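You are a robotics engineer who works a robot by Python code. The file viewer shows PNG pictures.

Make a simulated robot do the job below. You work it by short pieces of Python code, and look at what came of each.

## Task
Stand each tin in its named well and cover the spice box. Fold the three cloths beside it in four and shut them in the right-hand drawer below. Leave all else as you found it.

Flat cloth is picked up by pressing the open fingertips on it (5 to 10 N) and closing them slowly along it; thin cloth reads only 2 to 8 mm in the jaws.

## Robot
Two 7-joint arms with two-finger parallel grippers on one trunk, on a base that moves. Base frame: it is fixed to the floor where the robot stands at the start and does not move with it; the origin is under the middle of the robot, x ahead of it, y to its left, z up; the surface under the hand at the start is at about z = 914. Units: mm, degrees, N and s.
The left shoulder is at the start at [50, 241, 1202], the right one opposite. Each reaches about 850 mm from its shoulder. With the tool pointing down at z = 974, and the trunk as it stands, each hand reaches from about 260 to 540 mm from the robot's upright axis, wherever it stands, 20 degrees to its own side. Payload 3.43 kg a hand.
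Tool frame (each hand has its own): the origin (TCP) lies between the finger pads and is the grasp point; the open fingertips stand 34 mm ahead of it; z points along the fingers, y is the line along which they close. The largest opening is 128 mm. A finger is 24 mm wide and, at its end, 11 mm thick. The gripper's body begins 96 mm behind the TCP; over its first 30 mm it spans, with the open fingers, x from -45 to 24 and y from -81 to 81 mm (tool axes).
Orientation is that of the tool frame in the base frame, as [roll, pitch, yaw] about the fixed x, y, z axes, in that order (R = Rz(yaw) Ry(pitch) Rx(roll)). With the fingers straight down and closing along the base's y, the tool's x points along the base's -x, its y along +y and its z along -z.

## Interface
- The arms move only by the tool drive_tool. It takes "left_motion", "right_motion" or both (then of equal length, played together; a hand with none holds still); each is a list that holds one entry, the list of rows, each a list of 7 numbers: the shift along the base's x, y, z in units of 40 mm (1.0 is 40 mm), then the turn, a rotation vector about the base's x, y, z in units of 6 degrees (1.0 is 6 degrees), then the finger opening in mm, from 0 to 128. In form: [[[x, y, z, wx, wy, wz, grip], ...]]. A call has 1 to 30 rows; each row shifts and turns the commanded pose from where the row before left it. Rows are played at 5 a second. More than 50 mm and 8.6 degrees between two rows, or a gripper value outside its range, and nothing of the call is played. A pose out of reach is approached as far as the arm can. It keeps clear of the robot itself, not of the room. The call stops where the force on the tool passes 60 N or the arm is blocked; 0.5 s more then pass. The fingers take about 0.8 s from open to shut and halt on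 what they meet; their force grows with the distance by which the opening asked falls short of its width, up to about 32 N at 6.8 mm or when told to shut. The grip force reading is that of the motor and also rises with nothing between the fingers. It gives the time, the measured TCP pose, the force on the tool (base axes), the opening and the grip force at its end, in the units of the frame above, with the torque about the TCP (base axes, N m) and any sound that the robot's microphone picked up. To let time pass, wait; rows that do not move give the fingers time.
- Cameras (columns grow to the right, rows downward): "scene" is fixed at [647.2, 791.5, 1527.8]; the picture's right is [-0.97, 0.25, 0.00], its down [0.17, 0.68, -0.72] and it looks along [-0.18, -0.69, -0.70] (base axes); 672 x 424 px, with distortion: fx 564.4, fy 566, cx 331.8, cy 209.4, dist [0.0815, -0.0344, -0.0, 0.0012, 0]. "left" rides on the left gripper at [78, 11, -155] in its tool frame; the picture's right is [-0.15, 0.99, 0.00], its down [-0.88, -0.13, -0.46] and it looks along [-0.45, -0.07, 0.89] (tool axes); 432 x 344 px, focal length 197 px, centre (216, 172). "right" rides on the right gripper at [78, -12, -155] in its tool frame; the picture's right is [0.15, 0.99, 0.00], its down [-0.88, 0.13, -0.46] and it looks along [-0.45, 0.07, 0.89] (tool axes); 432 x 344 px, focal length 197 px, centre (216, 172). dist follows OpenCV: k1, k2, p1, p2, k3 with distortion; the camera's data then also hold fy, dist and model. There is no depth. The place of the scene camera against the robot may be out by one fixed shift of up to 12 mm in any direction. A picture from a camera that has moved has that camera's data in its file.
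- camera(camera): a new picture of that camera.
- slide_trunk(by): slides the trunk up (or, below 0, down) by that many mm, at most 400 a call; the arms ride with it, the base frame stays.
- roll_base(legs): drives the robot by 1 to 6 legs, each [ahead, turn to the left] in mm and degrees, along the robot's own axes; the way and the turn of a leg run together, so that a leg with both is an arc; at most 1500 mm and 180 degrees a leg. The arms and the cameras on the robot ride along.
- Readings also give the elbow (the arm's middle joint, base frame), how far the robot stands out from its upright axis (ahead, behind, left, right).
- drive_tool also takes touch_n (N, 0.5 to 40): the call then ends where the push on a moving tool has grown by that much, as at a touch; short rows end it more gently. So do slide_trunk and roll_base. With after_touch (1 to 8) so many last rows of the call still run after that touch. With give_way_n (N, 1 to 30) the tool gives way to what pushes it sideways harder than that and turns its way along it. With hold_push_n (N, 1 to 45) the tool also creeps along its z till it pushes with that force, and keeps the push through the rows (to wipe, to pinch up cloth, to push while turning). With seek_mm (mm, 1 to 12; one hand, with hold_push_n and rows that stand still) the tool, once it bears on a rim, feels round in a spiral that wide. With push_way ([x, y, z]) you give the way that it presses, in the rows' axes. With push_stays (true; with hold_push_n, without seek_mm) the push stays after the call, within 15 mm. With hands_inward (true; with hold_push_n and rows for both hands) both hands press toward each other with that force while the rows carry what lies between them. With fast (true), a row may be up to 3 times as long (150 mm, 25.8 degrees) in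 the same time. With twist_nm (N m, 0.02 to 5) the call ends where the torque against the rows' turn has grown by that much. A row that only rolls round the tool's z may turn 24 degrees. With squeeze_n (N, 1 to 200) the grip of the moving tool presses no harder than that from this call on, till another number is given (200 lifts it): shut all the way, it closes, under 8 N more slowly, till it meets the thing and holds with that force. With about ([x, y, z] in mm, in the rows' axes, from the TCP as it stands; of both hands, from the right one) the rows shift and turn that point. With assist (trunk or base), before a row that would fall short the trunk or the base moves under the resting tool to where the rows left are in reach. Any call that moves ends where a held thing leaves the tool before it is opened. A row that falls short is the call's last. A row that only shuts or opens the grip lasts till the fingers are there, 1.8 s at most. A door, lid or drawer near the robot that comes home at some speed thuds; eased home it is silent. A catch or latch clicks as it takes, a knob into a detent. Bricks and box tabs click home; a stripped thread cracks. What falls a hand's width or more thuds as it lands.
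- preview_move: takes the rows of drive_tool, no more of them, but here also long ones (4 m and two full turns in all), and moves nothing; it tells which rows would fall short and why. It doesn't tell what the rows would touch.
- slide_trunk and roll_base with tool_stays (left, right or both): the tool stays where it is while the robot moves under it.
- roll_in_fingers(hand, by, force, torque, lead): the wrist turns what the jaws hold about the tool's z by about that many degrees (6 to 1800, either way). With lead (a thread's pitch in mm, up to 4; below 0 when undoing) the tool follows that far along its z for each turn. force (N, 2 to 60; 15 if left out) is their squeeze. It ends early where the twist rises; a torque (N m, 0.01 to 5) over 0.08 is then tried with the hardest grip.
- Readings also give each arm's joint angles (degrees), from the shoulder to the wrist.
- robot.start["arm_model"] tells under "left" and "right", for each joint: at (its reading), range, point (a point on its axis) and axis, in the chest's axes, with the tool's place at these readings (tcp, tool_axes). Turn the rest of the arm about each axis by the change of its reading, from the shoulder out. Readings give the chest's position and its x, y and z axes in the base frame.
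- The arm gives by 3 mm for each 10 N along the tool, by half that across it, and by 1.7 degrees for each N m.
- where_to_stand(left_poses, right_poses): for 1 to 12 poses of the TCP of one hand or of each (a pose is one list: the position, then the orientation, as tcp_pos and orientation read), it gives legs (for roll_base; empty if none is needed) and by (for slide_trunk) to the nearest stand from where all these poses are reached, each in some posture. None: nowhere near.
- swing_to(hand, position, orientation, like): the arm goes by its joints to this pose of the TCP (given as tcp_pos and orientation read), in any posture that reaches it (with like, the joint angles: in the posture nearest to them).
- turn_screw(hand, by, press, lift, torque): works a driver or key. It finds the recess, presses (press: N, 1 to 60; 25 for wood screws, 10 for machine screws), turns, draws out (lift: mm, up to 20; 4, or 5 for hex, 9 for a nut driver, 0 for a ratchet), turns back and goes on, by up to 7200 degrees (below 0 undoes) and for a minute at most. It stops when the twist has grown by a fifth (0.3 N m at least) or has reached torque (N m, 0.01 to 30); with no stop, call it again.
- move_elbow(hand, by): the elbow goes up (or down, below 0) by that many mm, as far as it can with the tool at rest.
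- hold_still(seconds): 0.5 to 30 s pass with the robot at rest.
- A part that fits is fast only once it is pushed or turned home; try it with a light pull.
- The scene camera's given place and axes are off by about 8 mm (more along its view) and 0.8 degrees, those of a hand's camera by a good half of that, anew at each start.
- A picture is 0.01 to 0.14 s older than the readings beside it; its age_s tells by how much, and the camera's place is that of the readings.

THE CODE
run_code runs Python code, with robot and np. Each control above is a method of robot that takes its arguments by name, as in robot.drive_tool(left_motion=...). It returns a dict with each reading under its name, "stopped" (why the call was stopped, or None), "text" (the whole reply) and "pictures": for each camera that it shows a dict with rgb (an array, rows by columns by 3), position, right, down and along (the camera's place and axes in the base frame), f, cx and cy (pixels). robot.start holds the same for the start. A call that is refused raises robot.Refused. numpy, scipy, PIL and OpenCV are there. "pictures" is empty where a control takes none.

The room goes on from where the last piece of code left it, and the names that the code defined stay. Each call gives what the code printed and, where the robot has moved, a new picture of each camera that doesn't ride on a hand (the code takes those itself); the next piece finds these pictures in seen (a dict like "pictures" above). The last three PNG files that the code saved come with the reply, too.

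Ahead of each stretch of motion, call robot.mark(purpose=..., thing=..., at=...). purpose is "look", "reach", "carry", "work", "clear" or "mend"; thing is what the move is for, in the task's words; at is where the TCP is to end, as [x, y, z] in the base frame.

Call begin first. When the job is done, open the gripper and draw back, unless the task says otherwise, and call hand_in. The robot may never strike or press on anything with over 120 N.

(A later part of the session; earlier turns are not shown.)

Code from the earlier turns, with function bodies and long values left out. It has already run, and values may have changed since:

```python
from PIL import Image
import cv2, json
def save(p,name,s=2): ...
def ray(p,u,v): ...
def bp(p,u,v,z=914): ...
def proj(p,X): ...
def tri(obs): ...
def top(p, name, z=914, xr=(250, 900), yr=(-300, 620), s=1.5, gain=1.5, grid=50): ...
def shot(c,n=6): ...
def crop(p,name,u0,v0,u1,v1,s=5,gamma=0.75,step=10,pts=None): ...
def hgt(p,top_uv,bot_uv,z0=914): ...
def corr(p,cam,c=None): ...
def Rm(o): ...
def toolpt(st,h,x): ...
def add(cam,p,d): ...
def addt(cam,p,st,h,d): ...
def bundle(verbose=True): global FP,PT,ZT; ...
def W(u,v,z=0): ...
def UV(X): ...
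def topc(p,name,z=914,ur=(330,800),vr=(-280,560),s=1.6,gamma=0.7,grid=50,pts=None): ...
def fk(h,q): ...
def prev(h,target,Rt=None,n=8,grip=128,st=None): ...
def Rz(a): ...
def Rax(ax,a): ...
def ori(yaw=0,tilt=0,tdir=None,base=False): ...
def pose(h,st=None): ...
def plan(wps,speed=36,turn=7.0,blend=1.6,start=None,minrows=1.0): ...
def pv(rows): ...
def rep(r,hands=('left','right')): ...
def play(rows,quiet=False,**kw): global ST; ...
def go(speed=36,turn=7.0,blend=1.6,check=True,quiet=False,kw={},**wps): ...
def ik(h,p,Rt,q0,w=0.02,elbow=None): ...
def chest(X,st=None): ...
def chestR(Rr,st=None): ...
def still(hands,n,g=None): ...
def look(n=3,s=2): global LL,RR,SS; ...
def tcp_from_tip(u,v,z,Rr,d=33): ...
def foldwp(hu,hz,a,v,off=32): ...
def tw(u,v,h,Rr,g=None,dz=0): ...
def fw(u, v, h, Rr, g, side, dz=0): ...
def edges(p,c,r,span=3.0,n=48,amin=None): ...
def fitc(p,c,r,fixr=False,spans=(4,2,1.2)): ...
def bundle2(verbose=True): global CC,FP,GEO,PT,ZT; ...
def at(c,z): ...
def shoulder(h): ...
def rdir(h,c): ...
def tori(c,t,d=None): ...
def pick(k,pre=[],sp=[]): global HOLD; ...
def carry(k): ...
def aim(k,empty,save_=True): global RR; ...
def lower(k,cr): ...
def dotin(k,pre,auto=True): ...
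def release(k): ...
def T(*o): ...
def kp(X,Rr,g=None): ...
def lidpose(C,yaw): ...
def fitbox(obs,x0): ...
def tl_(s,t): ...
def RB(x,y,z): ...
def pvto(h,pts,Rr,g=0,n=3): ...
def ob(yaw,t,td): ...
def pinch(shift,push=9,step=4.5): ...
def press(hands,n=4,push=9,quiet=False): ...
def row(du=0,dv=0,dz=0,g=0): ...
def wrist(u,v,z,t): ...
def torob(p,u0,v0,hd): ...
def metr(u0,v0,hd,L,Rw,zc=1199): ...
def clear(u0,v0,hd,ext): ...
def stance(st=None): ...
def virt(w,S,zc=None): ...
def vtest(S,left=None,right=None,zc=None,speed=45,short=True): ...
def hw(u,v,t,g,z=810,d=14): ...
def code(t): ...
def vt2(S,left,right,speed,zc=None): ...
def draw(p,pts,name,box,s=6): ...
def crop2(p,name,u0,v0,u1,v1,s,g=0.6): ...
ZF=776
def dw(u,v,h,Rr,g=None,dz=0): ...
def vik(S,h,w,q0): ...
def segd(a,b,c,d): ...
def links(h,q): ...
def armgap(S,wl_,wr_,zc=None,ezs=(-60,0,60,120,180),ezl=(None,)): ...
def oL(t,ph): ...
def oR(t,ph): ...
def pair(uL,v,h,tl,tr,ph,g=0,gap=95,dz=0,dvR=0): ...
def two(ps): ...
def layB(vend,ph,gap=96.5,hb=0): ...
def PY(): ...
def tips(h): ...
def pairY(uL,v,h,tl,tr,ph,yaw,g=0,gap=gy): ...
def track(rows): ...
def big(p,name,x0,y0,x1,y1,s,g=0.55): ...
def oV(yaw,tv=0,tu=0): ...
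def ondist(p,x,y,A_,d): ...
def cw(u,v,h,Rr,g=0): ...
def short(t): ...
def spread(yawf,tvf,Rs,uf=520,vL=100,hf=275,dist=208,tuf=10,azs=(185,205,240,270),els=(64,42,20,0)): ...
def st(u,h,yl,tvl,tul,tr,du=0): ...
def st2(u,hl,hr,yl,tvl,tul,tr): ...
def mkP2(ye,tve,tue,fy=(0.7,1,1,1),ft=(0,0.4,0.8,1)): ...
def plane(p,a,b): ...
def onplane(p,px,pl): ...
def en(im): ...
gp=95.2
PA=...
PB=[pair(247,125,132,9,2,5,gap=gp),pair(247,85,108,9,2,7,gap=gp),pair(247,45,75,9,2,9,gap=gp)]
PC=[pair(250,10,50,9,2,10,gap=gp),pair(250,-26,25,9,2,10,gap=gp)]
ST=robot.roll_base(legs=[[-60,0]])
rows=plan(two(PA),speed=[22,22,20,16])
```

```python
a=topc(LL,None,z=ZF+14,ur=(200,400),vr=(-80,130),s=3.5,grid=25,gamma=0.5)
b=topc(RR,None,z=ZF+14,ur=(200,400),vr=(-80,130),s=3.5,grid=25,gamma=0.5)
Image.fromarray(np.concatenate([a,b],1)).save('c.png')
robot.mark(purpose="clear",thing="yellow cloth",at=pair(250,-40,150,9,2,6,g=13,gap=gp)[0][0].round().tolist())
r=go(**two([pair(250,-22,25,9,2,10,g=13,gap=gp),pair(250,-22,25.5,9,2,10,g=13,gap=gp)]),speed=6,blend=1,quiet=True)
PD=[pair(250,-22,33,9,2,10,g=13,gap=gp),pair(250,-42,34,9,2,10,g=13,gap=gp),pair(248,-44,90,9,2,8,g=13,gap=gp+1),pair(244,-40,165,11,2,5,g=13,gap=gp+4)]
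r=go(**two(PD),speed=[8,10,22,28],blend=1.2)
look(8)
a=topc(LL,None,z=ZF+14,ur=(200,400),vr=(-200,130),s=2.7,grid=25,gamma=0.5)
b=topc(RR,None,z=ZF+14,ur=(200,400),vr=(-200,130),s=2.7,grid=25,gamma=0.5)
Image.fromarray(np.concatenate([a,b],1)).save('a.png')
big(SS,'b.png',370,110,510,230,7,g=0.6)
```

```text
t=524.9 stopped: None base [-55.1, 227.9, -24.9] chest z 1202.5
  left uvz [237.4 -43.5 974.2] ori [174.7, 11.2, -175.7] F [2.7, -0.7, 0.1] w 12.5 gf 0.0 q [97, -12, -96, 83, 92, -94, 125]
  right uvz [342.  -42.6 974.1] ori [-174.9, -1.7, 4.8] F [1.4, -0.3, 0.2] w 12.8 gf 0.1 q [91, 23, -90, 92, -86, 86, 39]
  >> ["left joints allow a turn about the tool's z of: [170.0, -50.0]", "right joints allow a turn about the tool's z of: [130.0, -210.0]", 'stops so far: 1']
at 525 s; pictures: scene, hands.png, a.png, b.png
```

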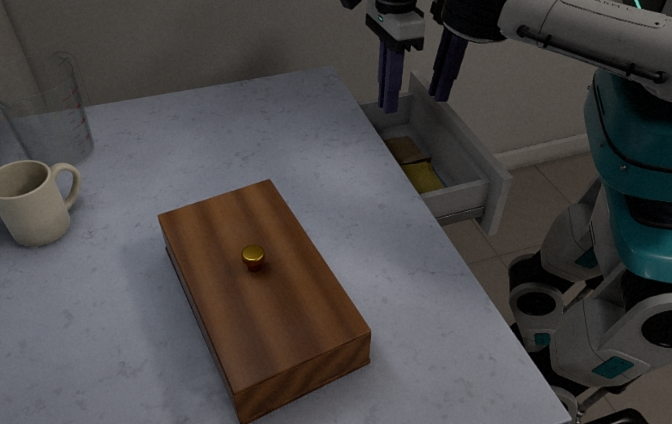

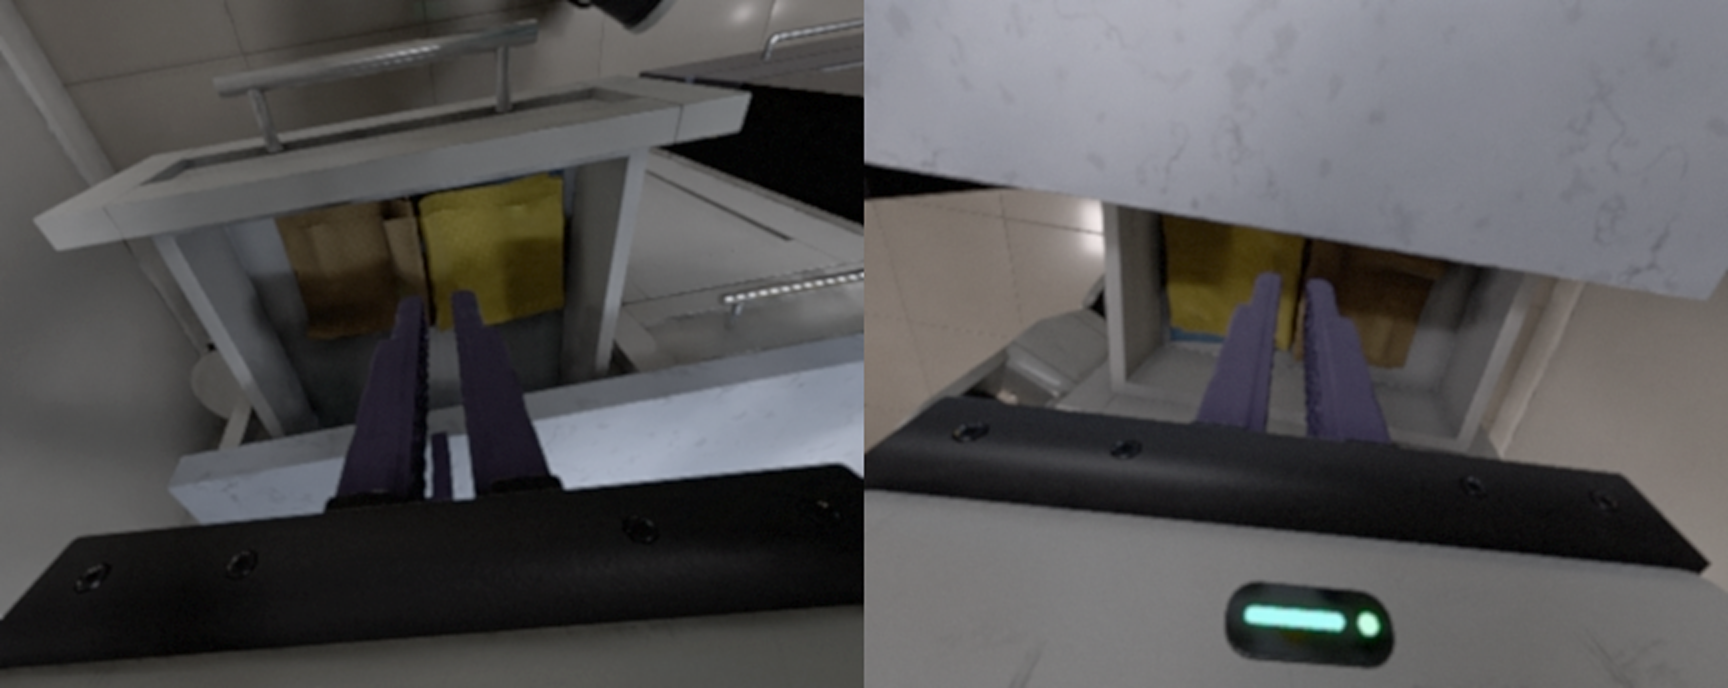

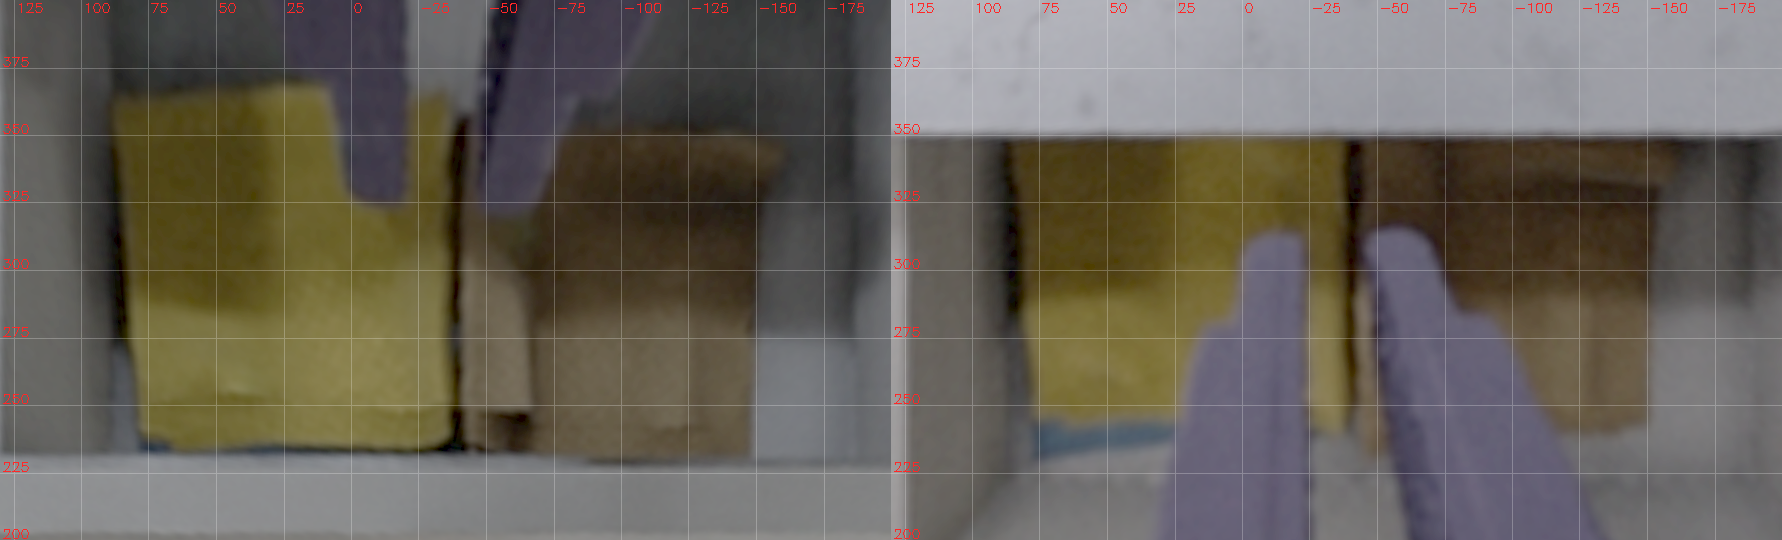

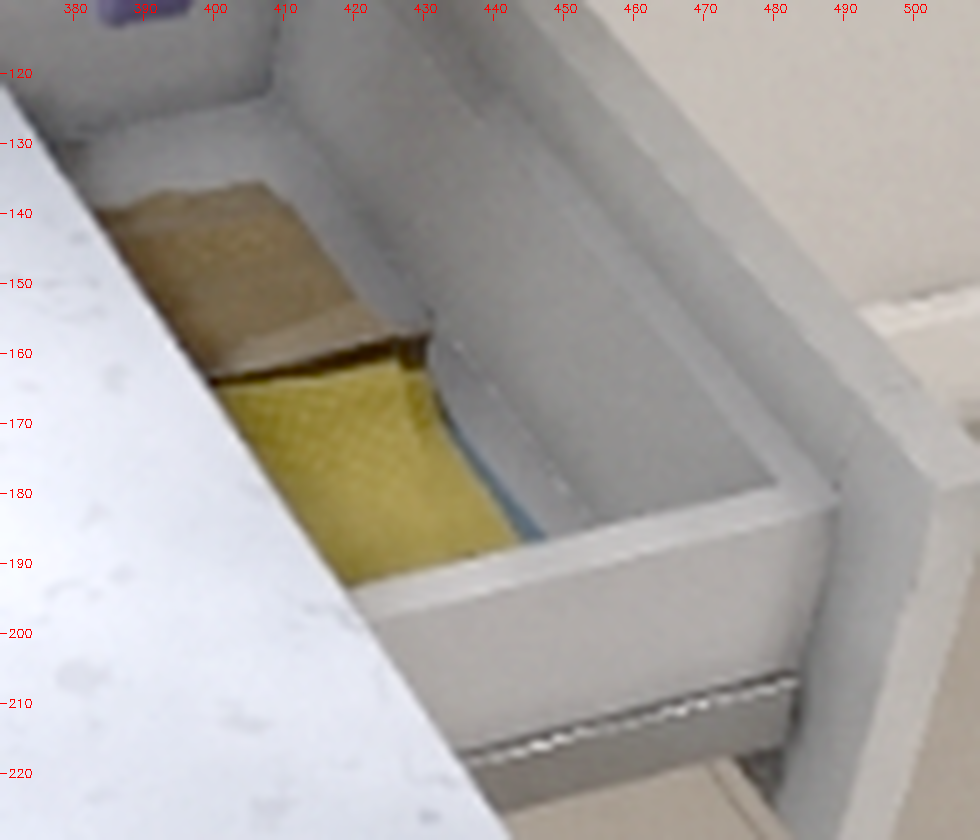

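```python
look(24)
big(LL,'a.png',130,80,295,180,8,g=0.55)
big(RR,'b.png',140,100,305,195,8,g=0.55)
big(SS,'c.png',385,130,455,195,14,g=0.6)
```

```text
at 525 s; pictures: a.png, b.png, c.png
```

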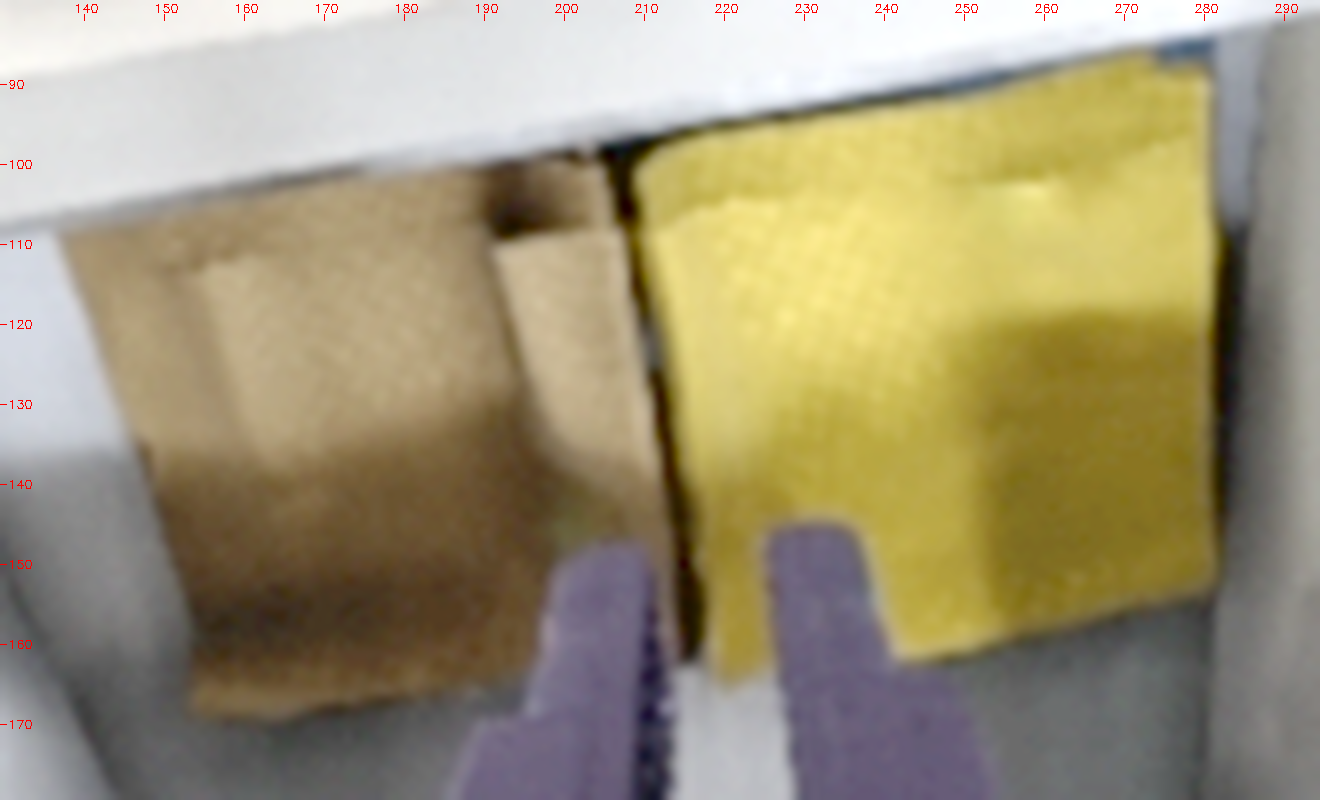

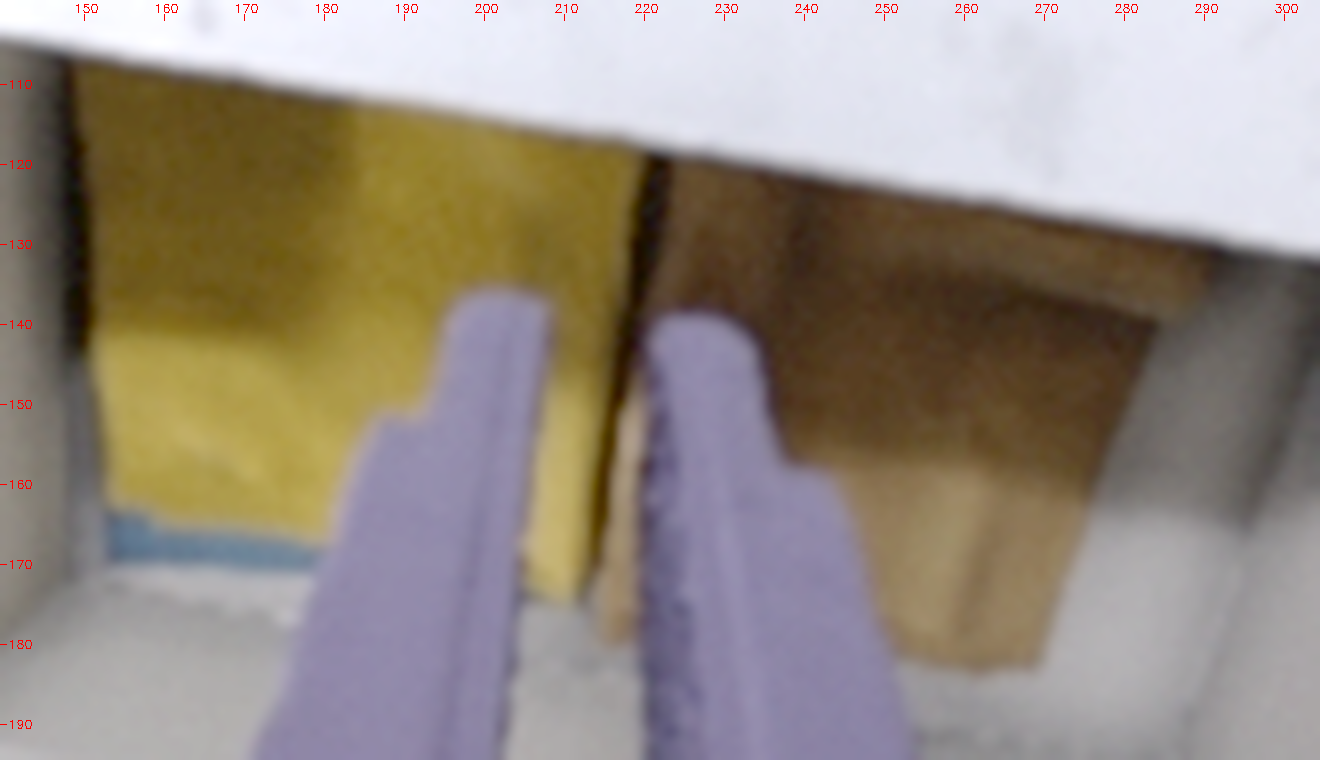

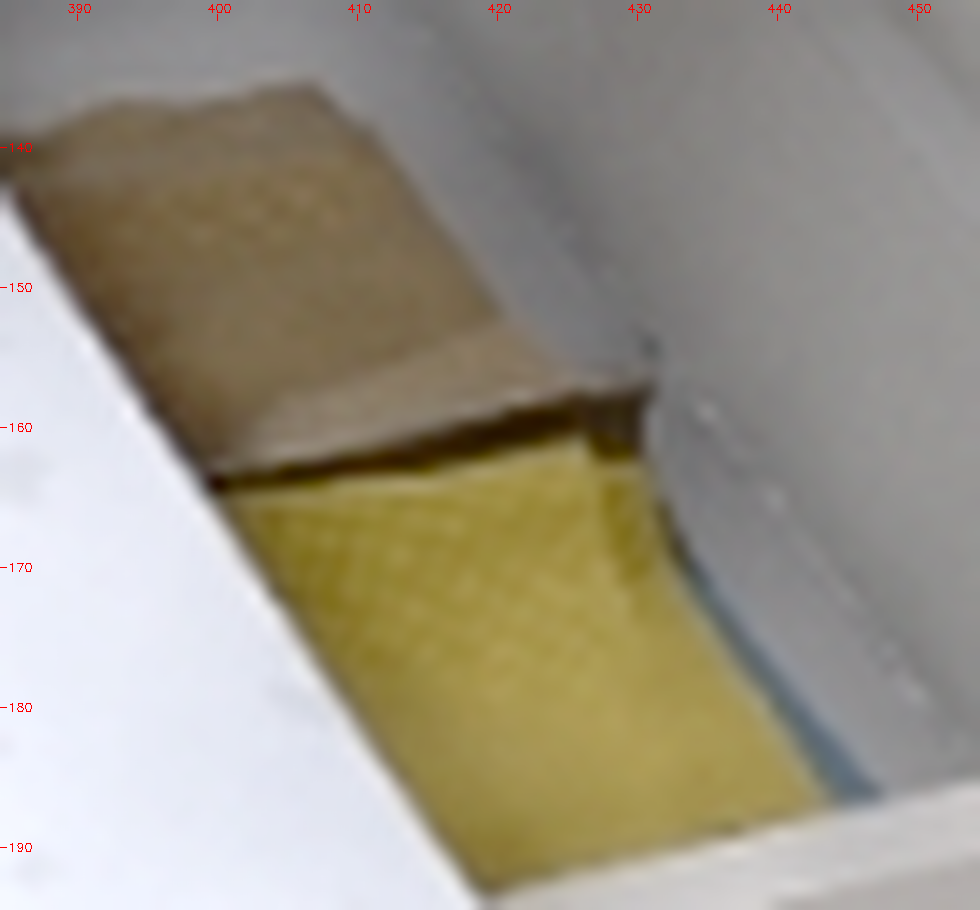

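```python
for n,a,b in [('tan spine top',(206.5,108.5),(425.5,157.5)),('tan loop',(191.5,110),(421,152.7)),('tan inner',(204.5,99),(431,157)),('yellow spine',(211,107),(426.3,161)),('yellow inner',(209.3,100),(430,162.7)),('tan corner',(137,108.5),(406.5,135.3))]:
    X,e=T((LL,*a),(SS,*b)); print(n,(X-[0,0,ZF]).round(),np.round(e,1))
print(T((LL,280.5,89),(RR,152.7,163.5))[0]-[0,0,ZF], T((LL,137,108.5),(RR,269.5,182.5))[0]-[0,0,ZF])
print(stance(), ST['left_joint angles'], ST['right_joint angles'])
```

```text
tan spine top [246. -43.  24.] [0.5 0.5]
tan loop [246. -65.  19.] [0.3 0.3]
tan inner [233. -43.  21.] [1. 1.]
yellow spine [247. -35.  20.] [1. 1.]
yellow inner [238. -36.  13.] [0.7 0.7]
tan corner [ 236. -152.   -1.] [0.2 0.2]
[241.3  79.3  10. ] [ 236.4 -154.4   -3.9]
(-34.90614074675721, 231.85336171418257, -29.93) [96.9, -12.3, -96.1, 82.8, 91.5, -94.1, 124.7] [90.6, 22.9, -89.6, 92.4, -86.5, 86.0, 39.0]
at 525 s; pictures: none, as the robot has not moved
```

```python
for px in [(112,42.5),(190,28.5),(264,17)]: print(UV(bp(LL,*px,810.5)).round(1))
uh=146
Rw=[(W(305,-165,1000),ori(-160,12,0),20),(W(230,-255,985),ori(-125,26,0),28),(W(115,-215,885),ori(-90,46,0),28),hw(uh,-97,55,28,z=810.5,d=50)]
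Lw=[(W(255,60,1010),ori(0,11),20),(W(300,190,1045),ori(-10,10,0),30),(None,None,30),(None,None,30)]
rows=plan(dict(left=Lw,right=Rw),speed=[36,34,30,24]); print(len(rows['left']),short(pv(rows)))
Rw2=Rw+[hw(uh,-97,55,28,z=810.5,d=17),hw(260,-97,55,0,z=810.5,d=17),hw(376,-97,55,0,z=810.5,d=17)]
rows=plan(dict(left=Lw+[(None,None,30)]*3,right=Rw2),speed=40,turn=8); print(len(rows['left']),short(pv(rows)))
```

```text
[ 144.5 -139.3  810.5]
[144.2 -45.8 810.5]
[145.6  43.3 810.5]
22 every row is in reach
25 every row is in reach
at 525 s; pictures: scene
```

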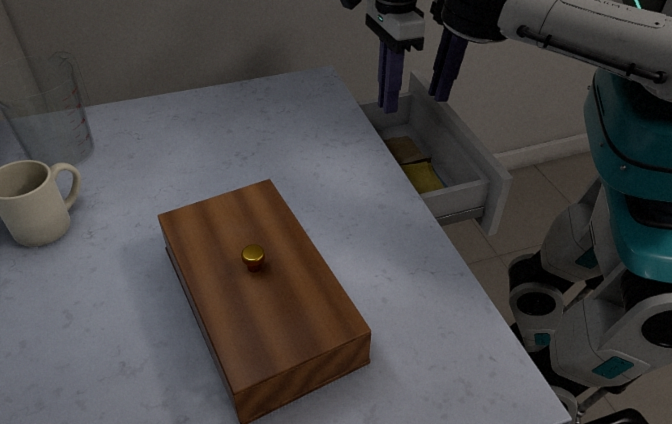

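```python
uh=145.5
Rw[-1]=hw(uh,-97,55,28,z=810.5,d=52)
robot.mark(purpose="reach",thing="right-hand drawer",at=hw(uh,-97,55,28,z=810.5,d=17)[0].round().tolist())
r=go(left=Lw,right=Rw,speed=[36,34,28,22])
look(4)
print(proj(RR,W(uh,-97,810.5)),proj(RR,W(uh,-40,810.5)),proj(RR,W(uh,20,810.5)))
crop2(RR,'a.png',130,0,310,220,4)
```

```text
t=531.7 stopped: None base [-55.1, 227.9, -24.9] chest z 1202.4
  left uvz [ 299.9  190.4 1044.6] ori [178.3, 9.6, 174.9] F [0.8, 0.0, -1.1] w 30.5 gf 0.1 q [105, 37, -87, 135, 100, -96, 119]
  right uvz [103.4 -96.5 840.5] ori [125.4, 0.1, 94.9] F [-2.1, 0.1, 0.7] w 26.8 gf 0.0 q [-56, 22, 10, 140, -131, 35, -125]
  >> ["left joints allow a turn about the tool's z of: [290.0, -50.0]", "right joints allow a turn about the tool's z of: [110.0, -90.0]", 'stops so far: 1']
[212.8 143.8] [221.2  88.5] [232.9  11.2]
at 532 s; pictures: scene, hands.png, a.png
```

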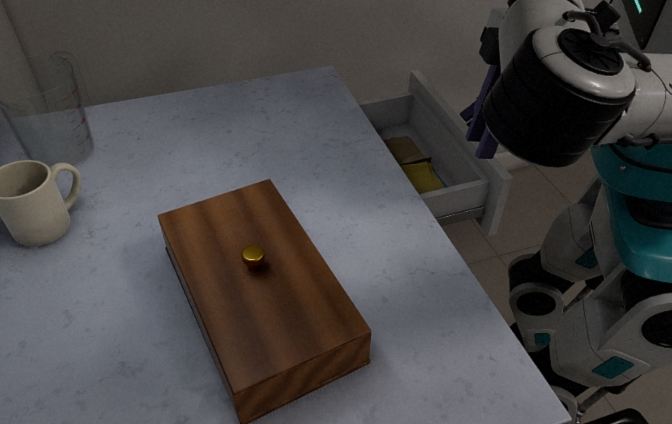

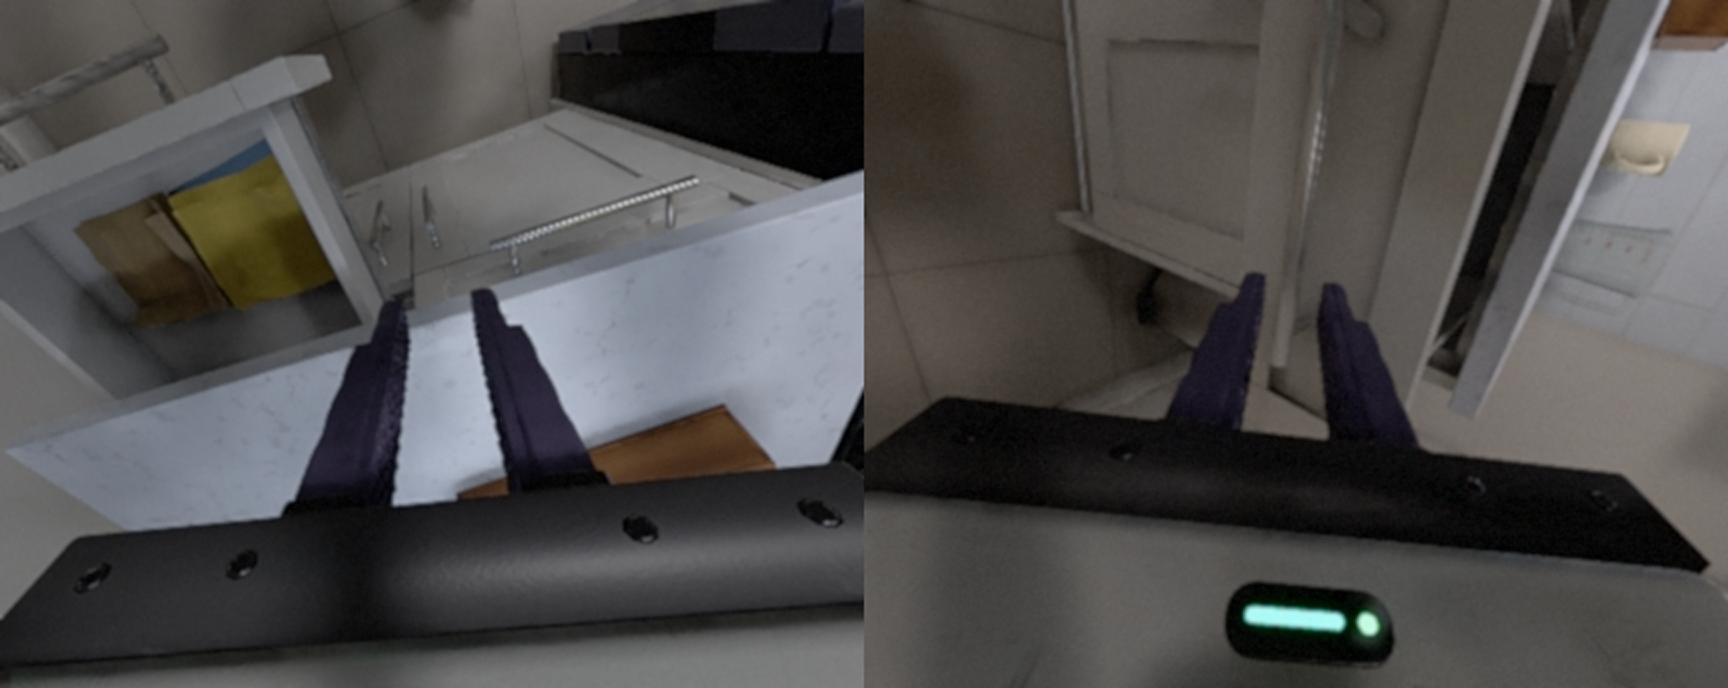

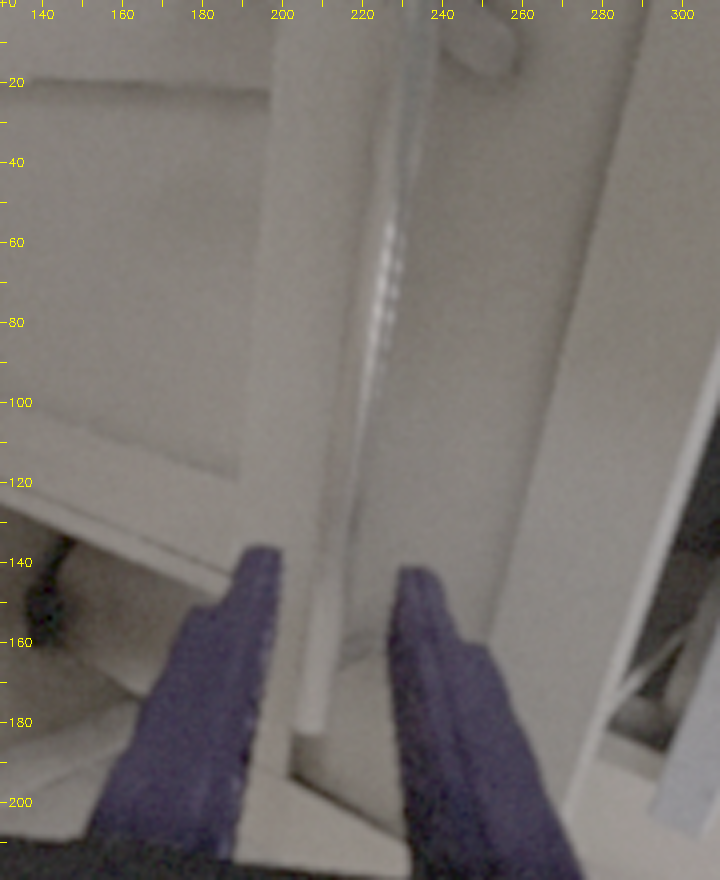

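```python
r=go(right=[hw(uh,-97,55,28,z=810.5,d=17)],speed=14,blend=1.2,quiet=True)
r=play(still(['right'],2,0))
robot.mark(purpose="work",thing="right-hand drawer",at=hw(375.3,-97,55,0,z=810.5,d=17)[0].round().tolist())
w=r['right_width']; F=np.array(r['right_force'])
if 6<w<16 and np.linalg.norm(F)<15:
    steps=[3,7,11,14]+[16]*9+[13,10,8,6]
    print(sum(steps))
    rows={'right':[row(s,0,0,0) for s in steps]}
    print(short(pv(rows)))
    r=play(rows)
    look(3)
    print(UV(pose('right')[0]+17*pose('right')[1][:,2]))
```

```text
t=533.9 stopped: None base [-55.1, 227.9, -24.9] chest z 1202.4
  right uvz [131.5 -97.  818.9] ori [124.9, -0.1, 95.3] F [-0.7, 0.8, 1.3] w 11.5 gf 32.1 q [-48, 21, 5, 135, -135, 36, -125]
  >> ["right joints allow a turn about the tool's z of: [80.0, -90.0]", 'stops so far: 1']
216
every row is in reach
t=538.3 stopped: None base [-55.0, 227.9, -24.9] chest z 1201.7
  right uvz [348.2 -97.1 818.9] ori [125.1, -0.1, 95.2] F [2.8, 1.0, -0.6] w 11.5 gf 31.8 q [-6, 1, -10, 112, -160, 54, -114]
  >> ["right joints allow a turn about the tool's z of: [0.0, -90.0]", 'stops so far: 1']
[362.1 -97.  809.1]
at 538 s; pictures: scene, hands.png
```

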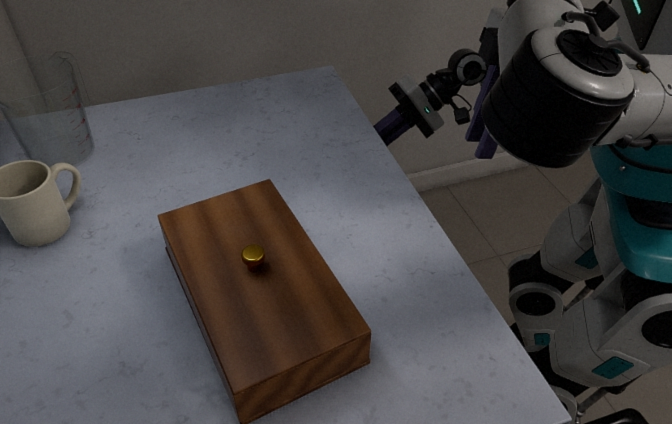

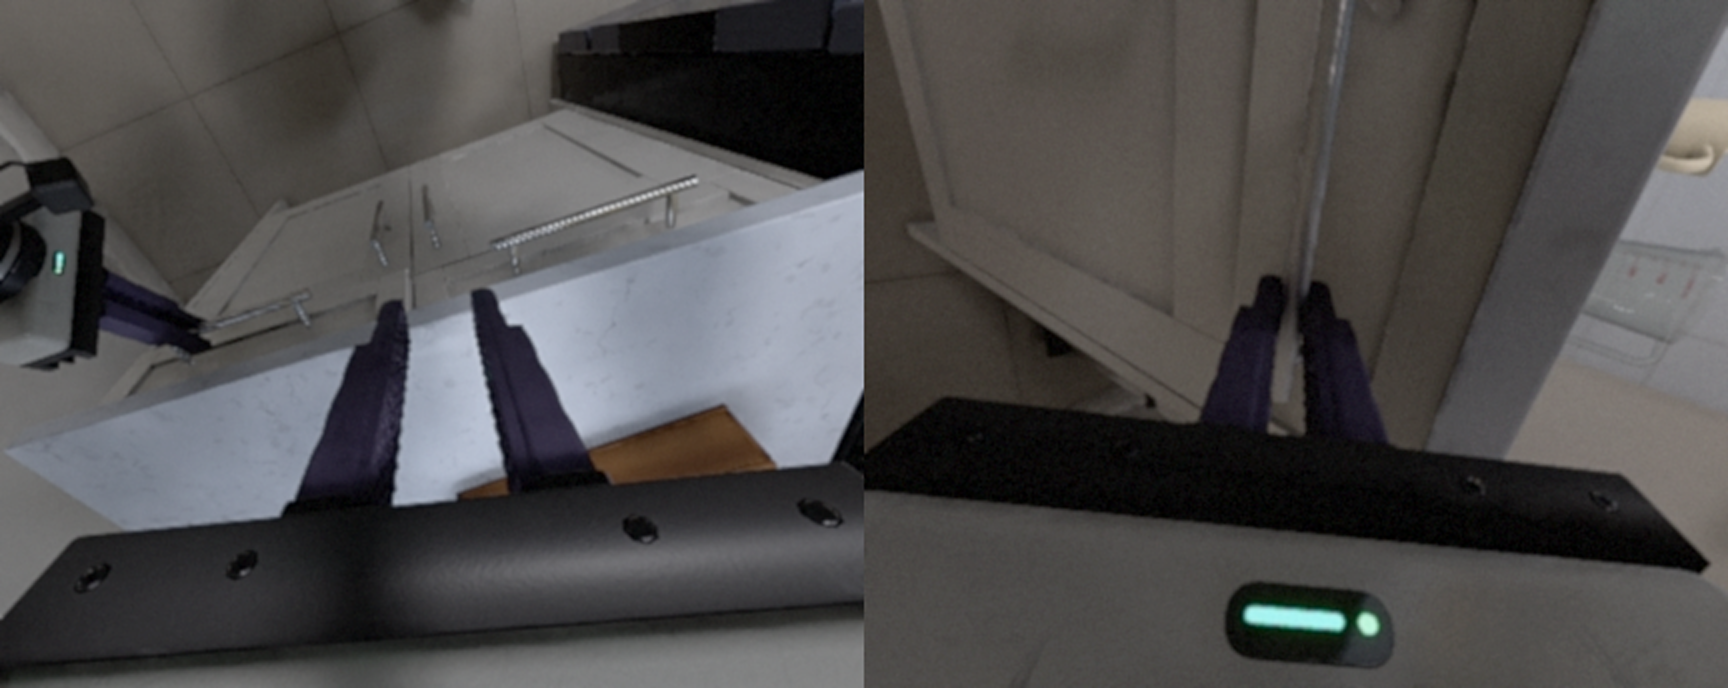

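```python
rows={'right':[row(s,0,0,0) for s in [3,3,2.5,2,2,1.5,1.5,1.5,1.5,1.5]]}
print(short(pv(rows)))
r=play(rows,touch_n=10)
print(r['text'][:600])
print(UV(pose('right')[0]+17*pose('right')[1][:,2]))
look(4)
```

```text
every row is in reach
t=540.9 stopped: stopped in row 10 (right hand): the force on the tool changed by as much as was asked; the commanded pose now lies on the row's line, as far along as the tool got base [-55.0, 227.9, -24.9] chest z 1201.7
  right uvz [360.1 -97.1 818.9] ori [125.1, -0.1, 95.3] F [-5.0, 1.1, 0.1] w 11.5 gf 31.8 q [-4, 0, -11, 109, -160, 55, -114]
  >> ["right joints allow a turn about the tool's z of: [0.0, -90.0]", 'heard: click', 'stops so far: 1', "stopped in row 10 (right hand): the force on the tool changed by as much as was asked; the commanded pose now lies on the row's line, as far along as the tool got"]
time: 540.9
left_tcp_pos: [282.1, 216.0, 1044.7]
left_orientation: [178.3, 9.6, 174.9]
left_force: [0.9, 0.4, 0.0]
left_moment: [-0.31, 0.04, 0.08]
left_width: 30.5
left_grasp_force: 0.1
left_joint angles: [105.3, 36.9, -86.8, 135.3, 99.9, -96.0, 118.8]
left_elbow: [395.0, 472.0, 1272.0]
right_tcp_pos: [367.2, -65.2, 818.9]
right_orientation: [125.1, -0.1, 95.3]
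right_force: [-5.0, 1.1, 0.1]
right_moment: [-0.09, -0.24, 0.13]
right_width: 11.5
right_grasp_force: 31.8
right_joint angles: [-3.5, 0.0, -10.6, 109.4, -160.2, 54.6, -114.2]
right_elbow: [-109.0, -7.0, 891.0]
right joints allow a turn
[374.  -97.1 809.1]
at 541 s; pictures: scene, hands.png
```

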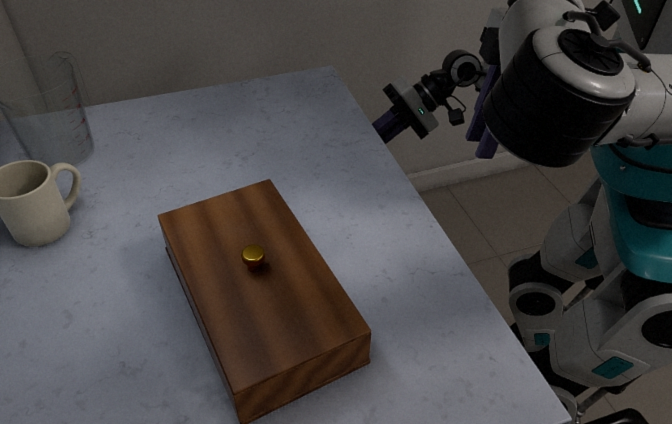

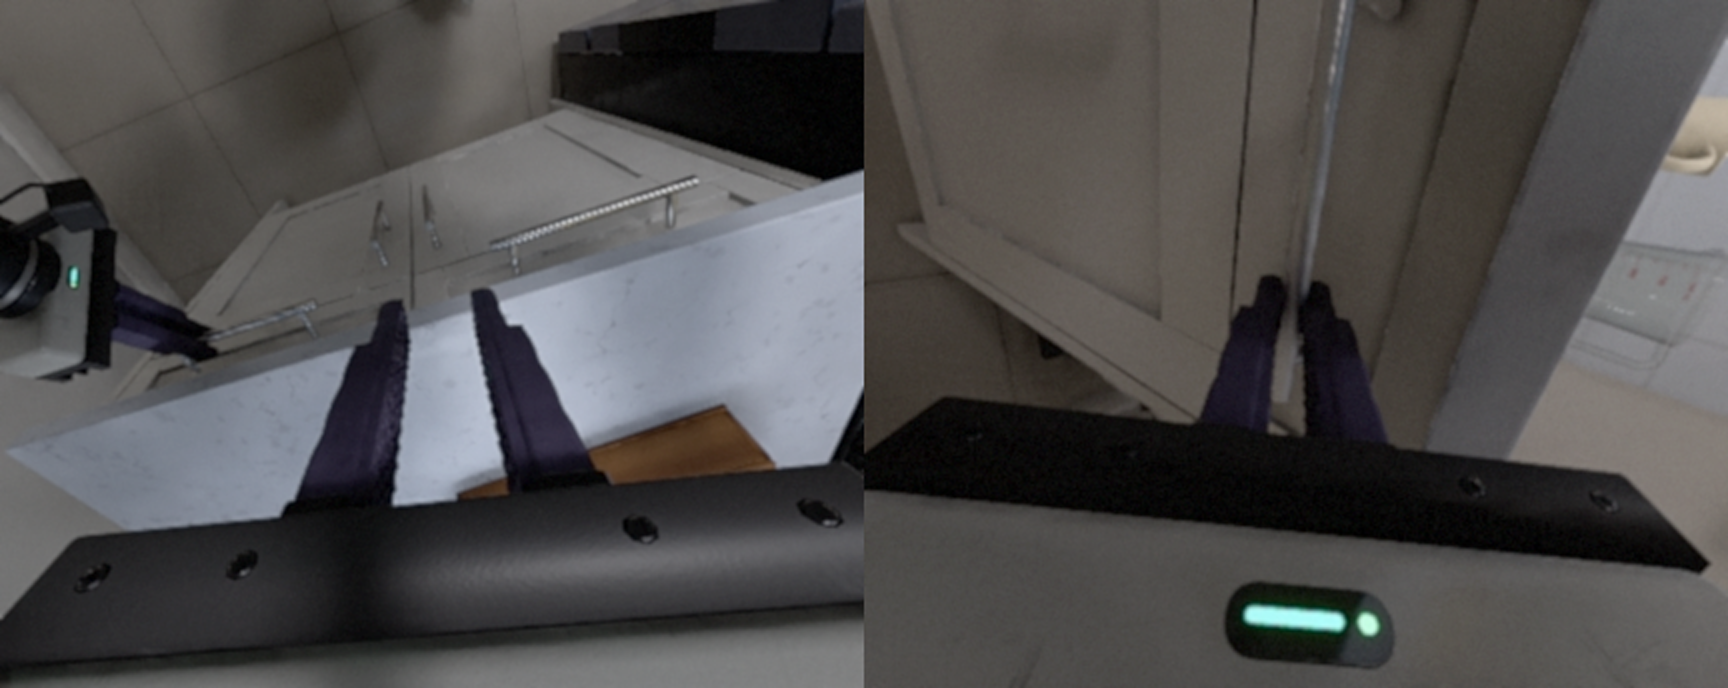

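```python
p,Rr=pose('right')
robot.mark(purpose="clear",thing="right-hand drawer",at=(p-150*Rr[:,2]).round().tolist())
r=play(still(['right'],2,28),quiet=True)
r=go(right=[(p-45*Rr[:,2],Rr,28),(p-150*Rr[:,2],Rr,50)],speed=[14,28],blend=1.4)
look(8)
topc(LL,'a.png',z=810.5,ur=(320,430),vr=(-200,480),s=2.4,grid=25,gamma=0.7)
Image.fromarray(cv2.resize((255*(SS['rgb']/255.)**0.75).astype(np.uint8),None,fx=2,fy=2,interpolation=cv2.INTER_CUBIC)).save('scene.png')
```

```text
t=544.9 stopped: None base [-55.1, 227.9, -24.9] chest z 1201.5
  right uvz [236.9 -97.8 904.8] ori [125.5, -0.2, 95.5] F [0.1, -0.4, 0.3] w 50.5 gf 0.0 q [-19, 9, -2, 140, -152, 70, -110]
  >> ["right joints allow a turn about the tool's z of: [20.0, -110.0]", 'stops so far: 1']
at 545 s; pictures: scene, hands.png, a.png, scene.png
```

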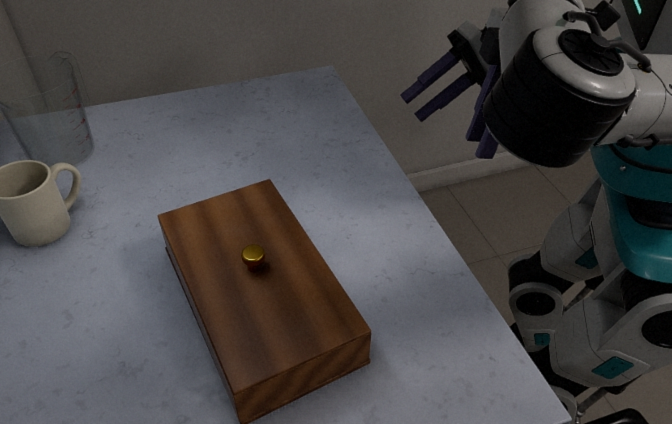

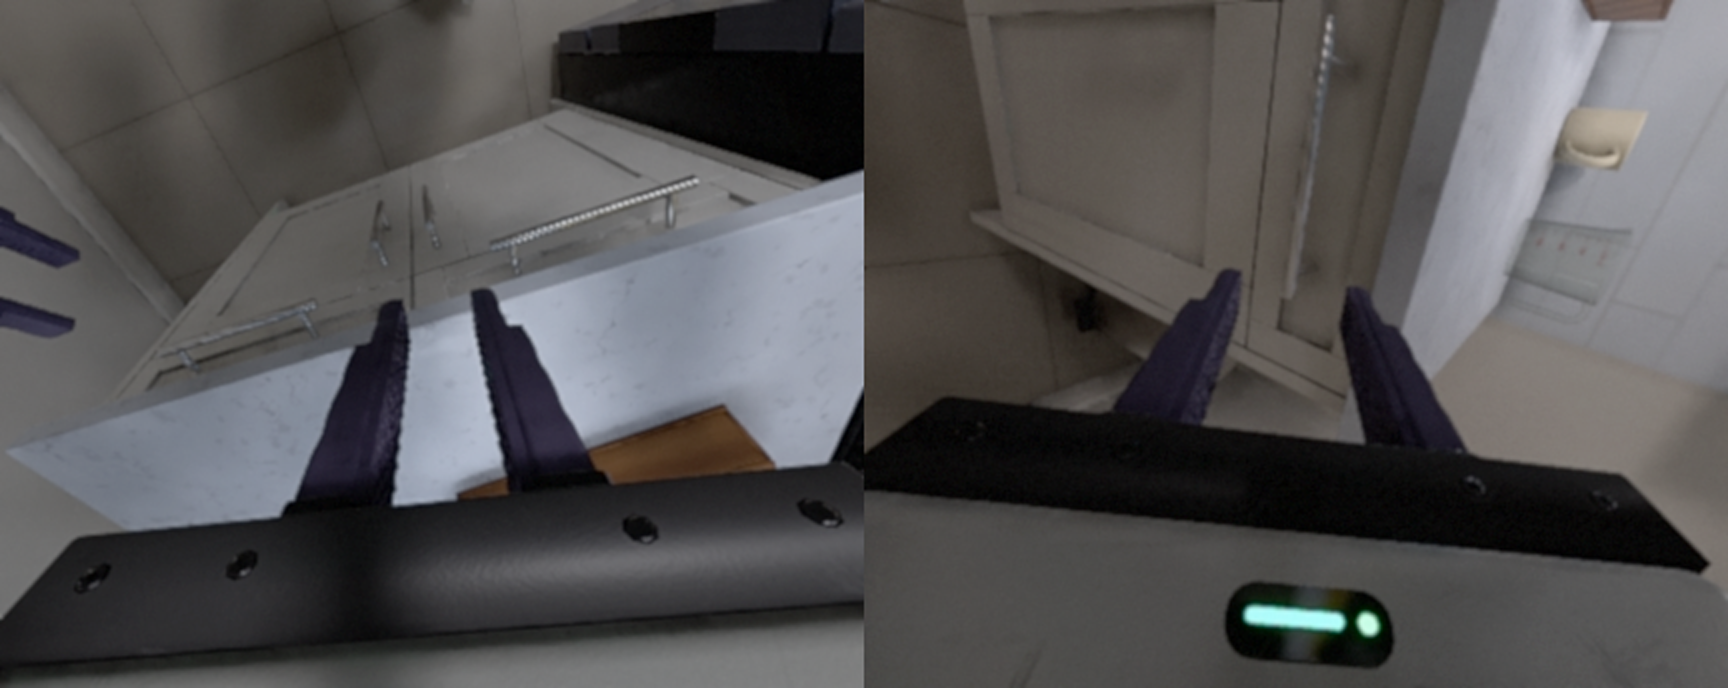

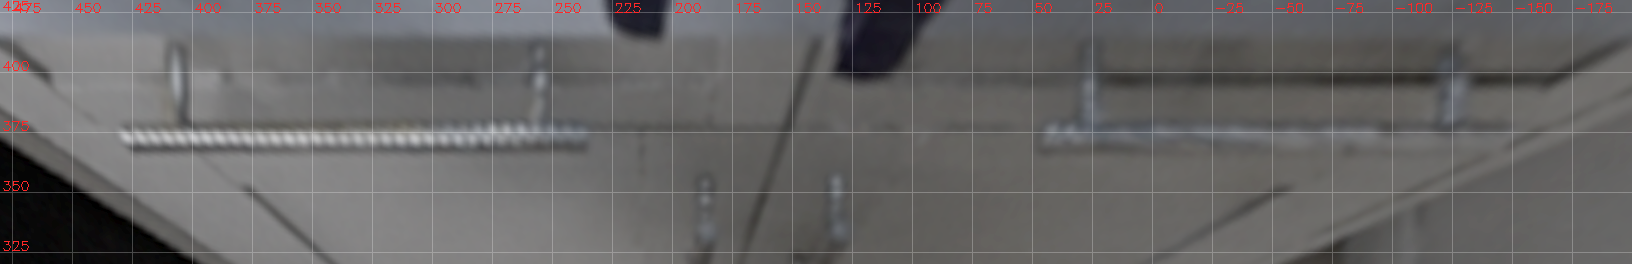

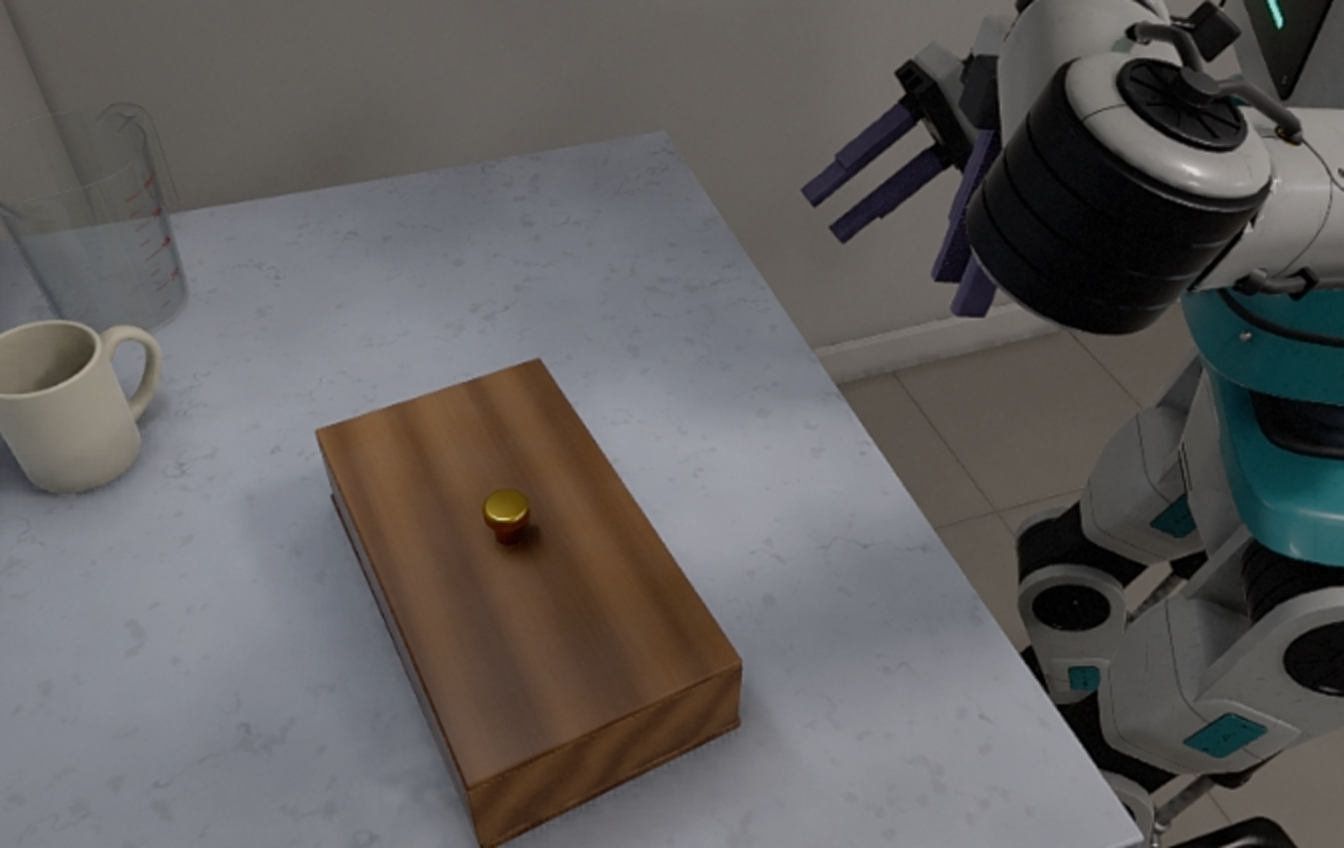

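```python
s0=robot.start['pictures']['scene']['rgb']
im=np.concatenate([s0,SS['rgb']],1); im=(255*(im/255.)**0.75).astype(np.uint8)
Image.fromarray(cv2.resize(im,None,fx=1.4,fy=1.4,interpolation=cv2.INTER_CUBIC)).save('cmp.png')
```

```text
at 545 s; pictures: cmp.png
```

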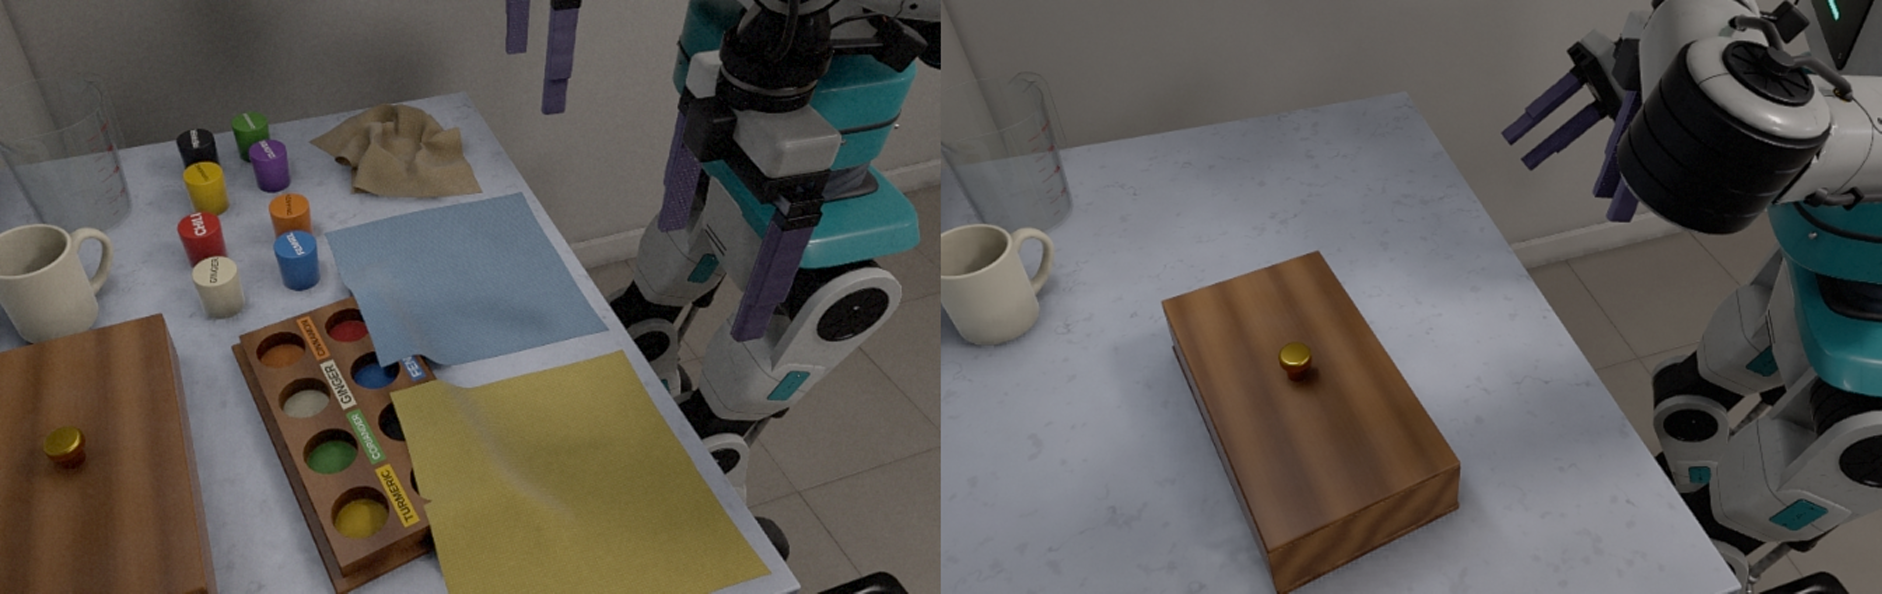

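Request:
hand_in()

```text
Handed in.
```

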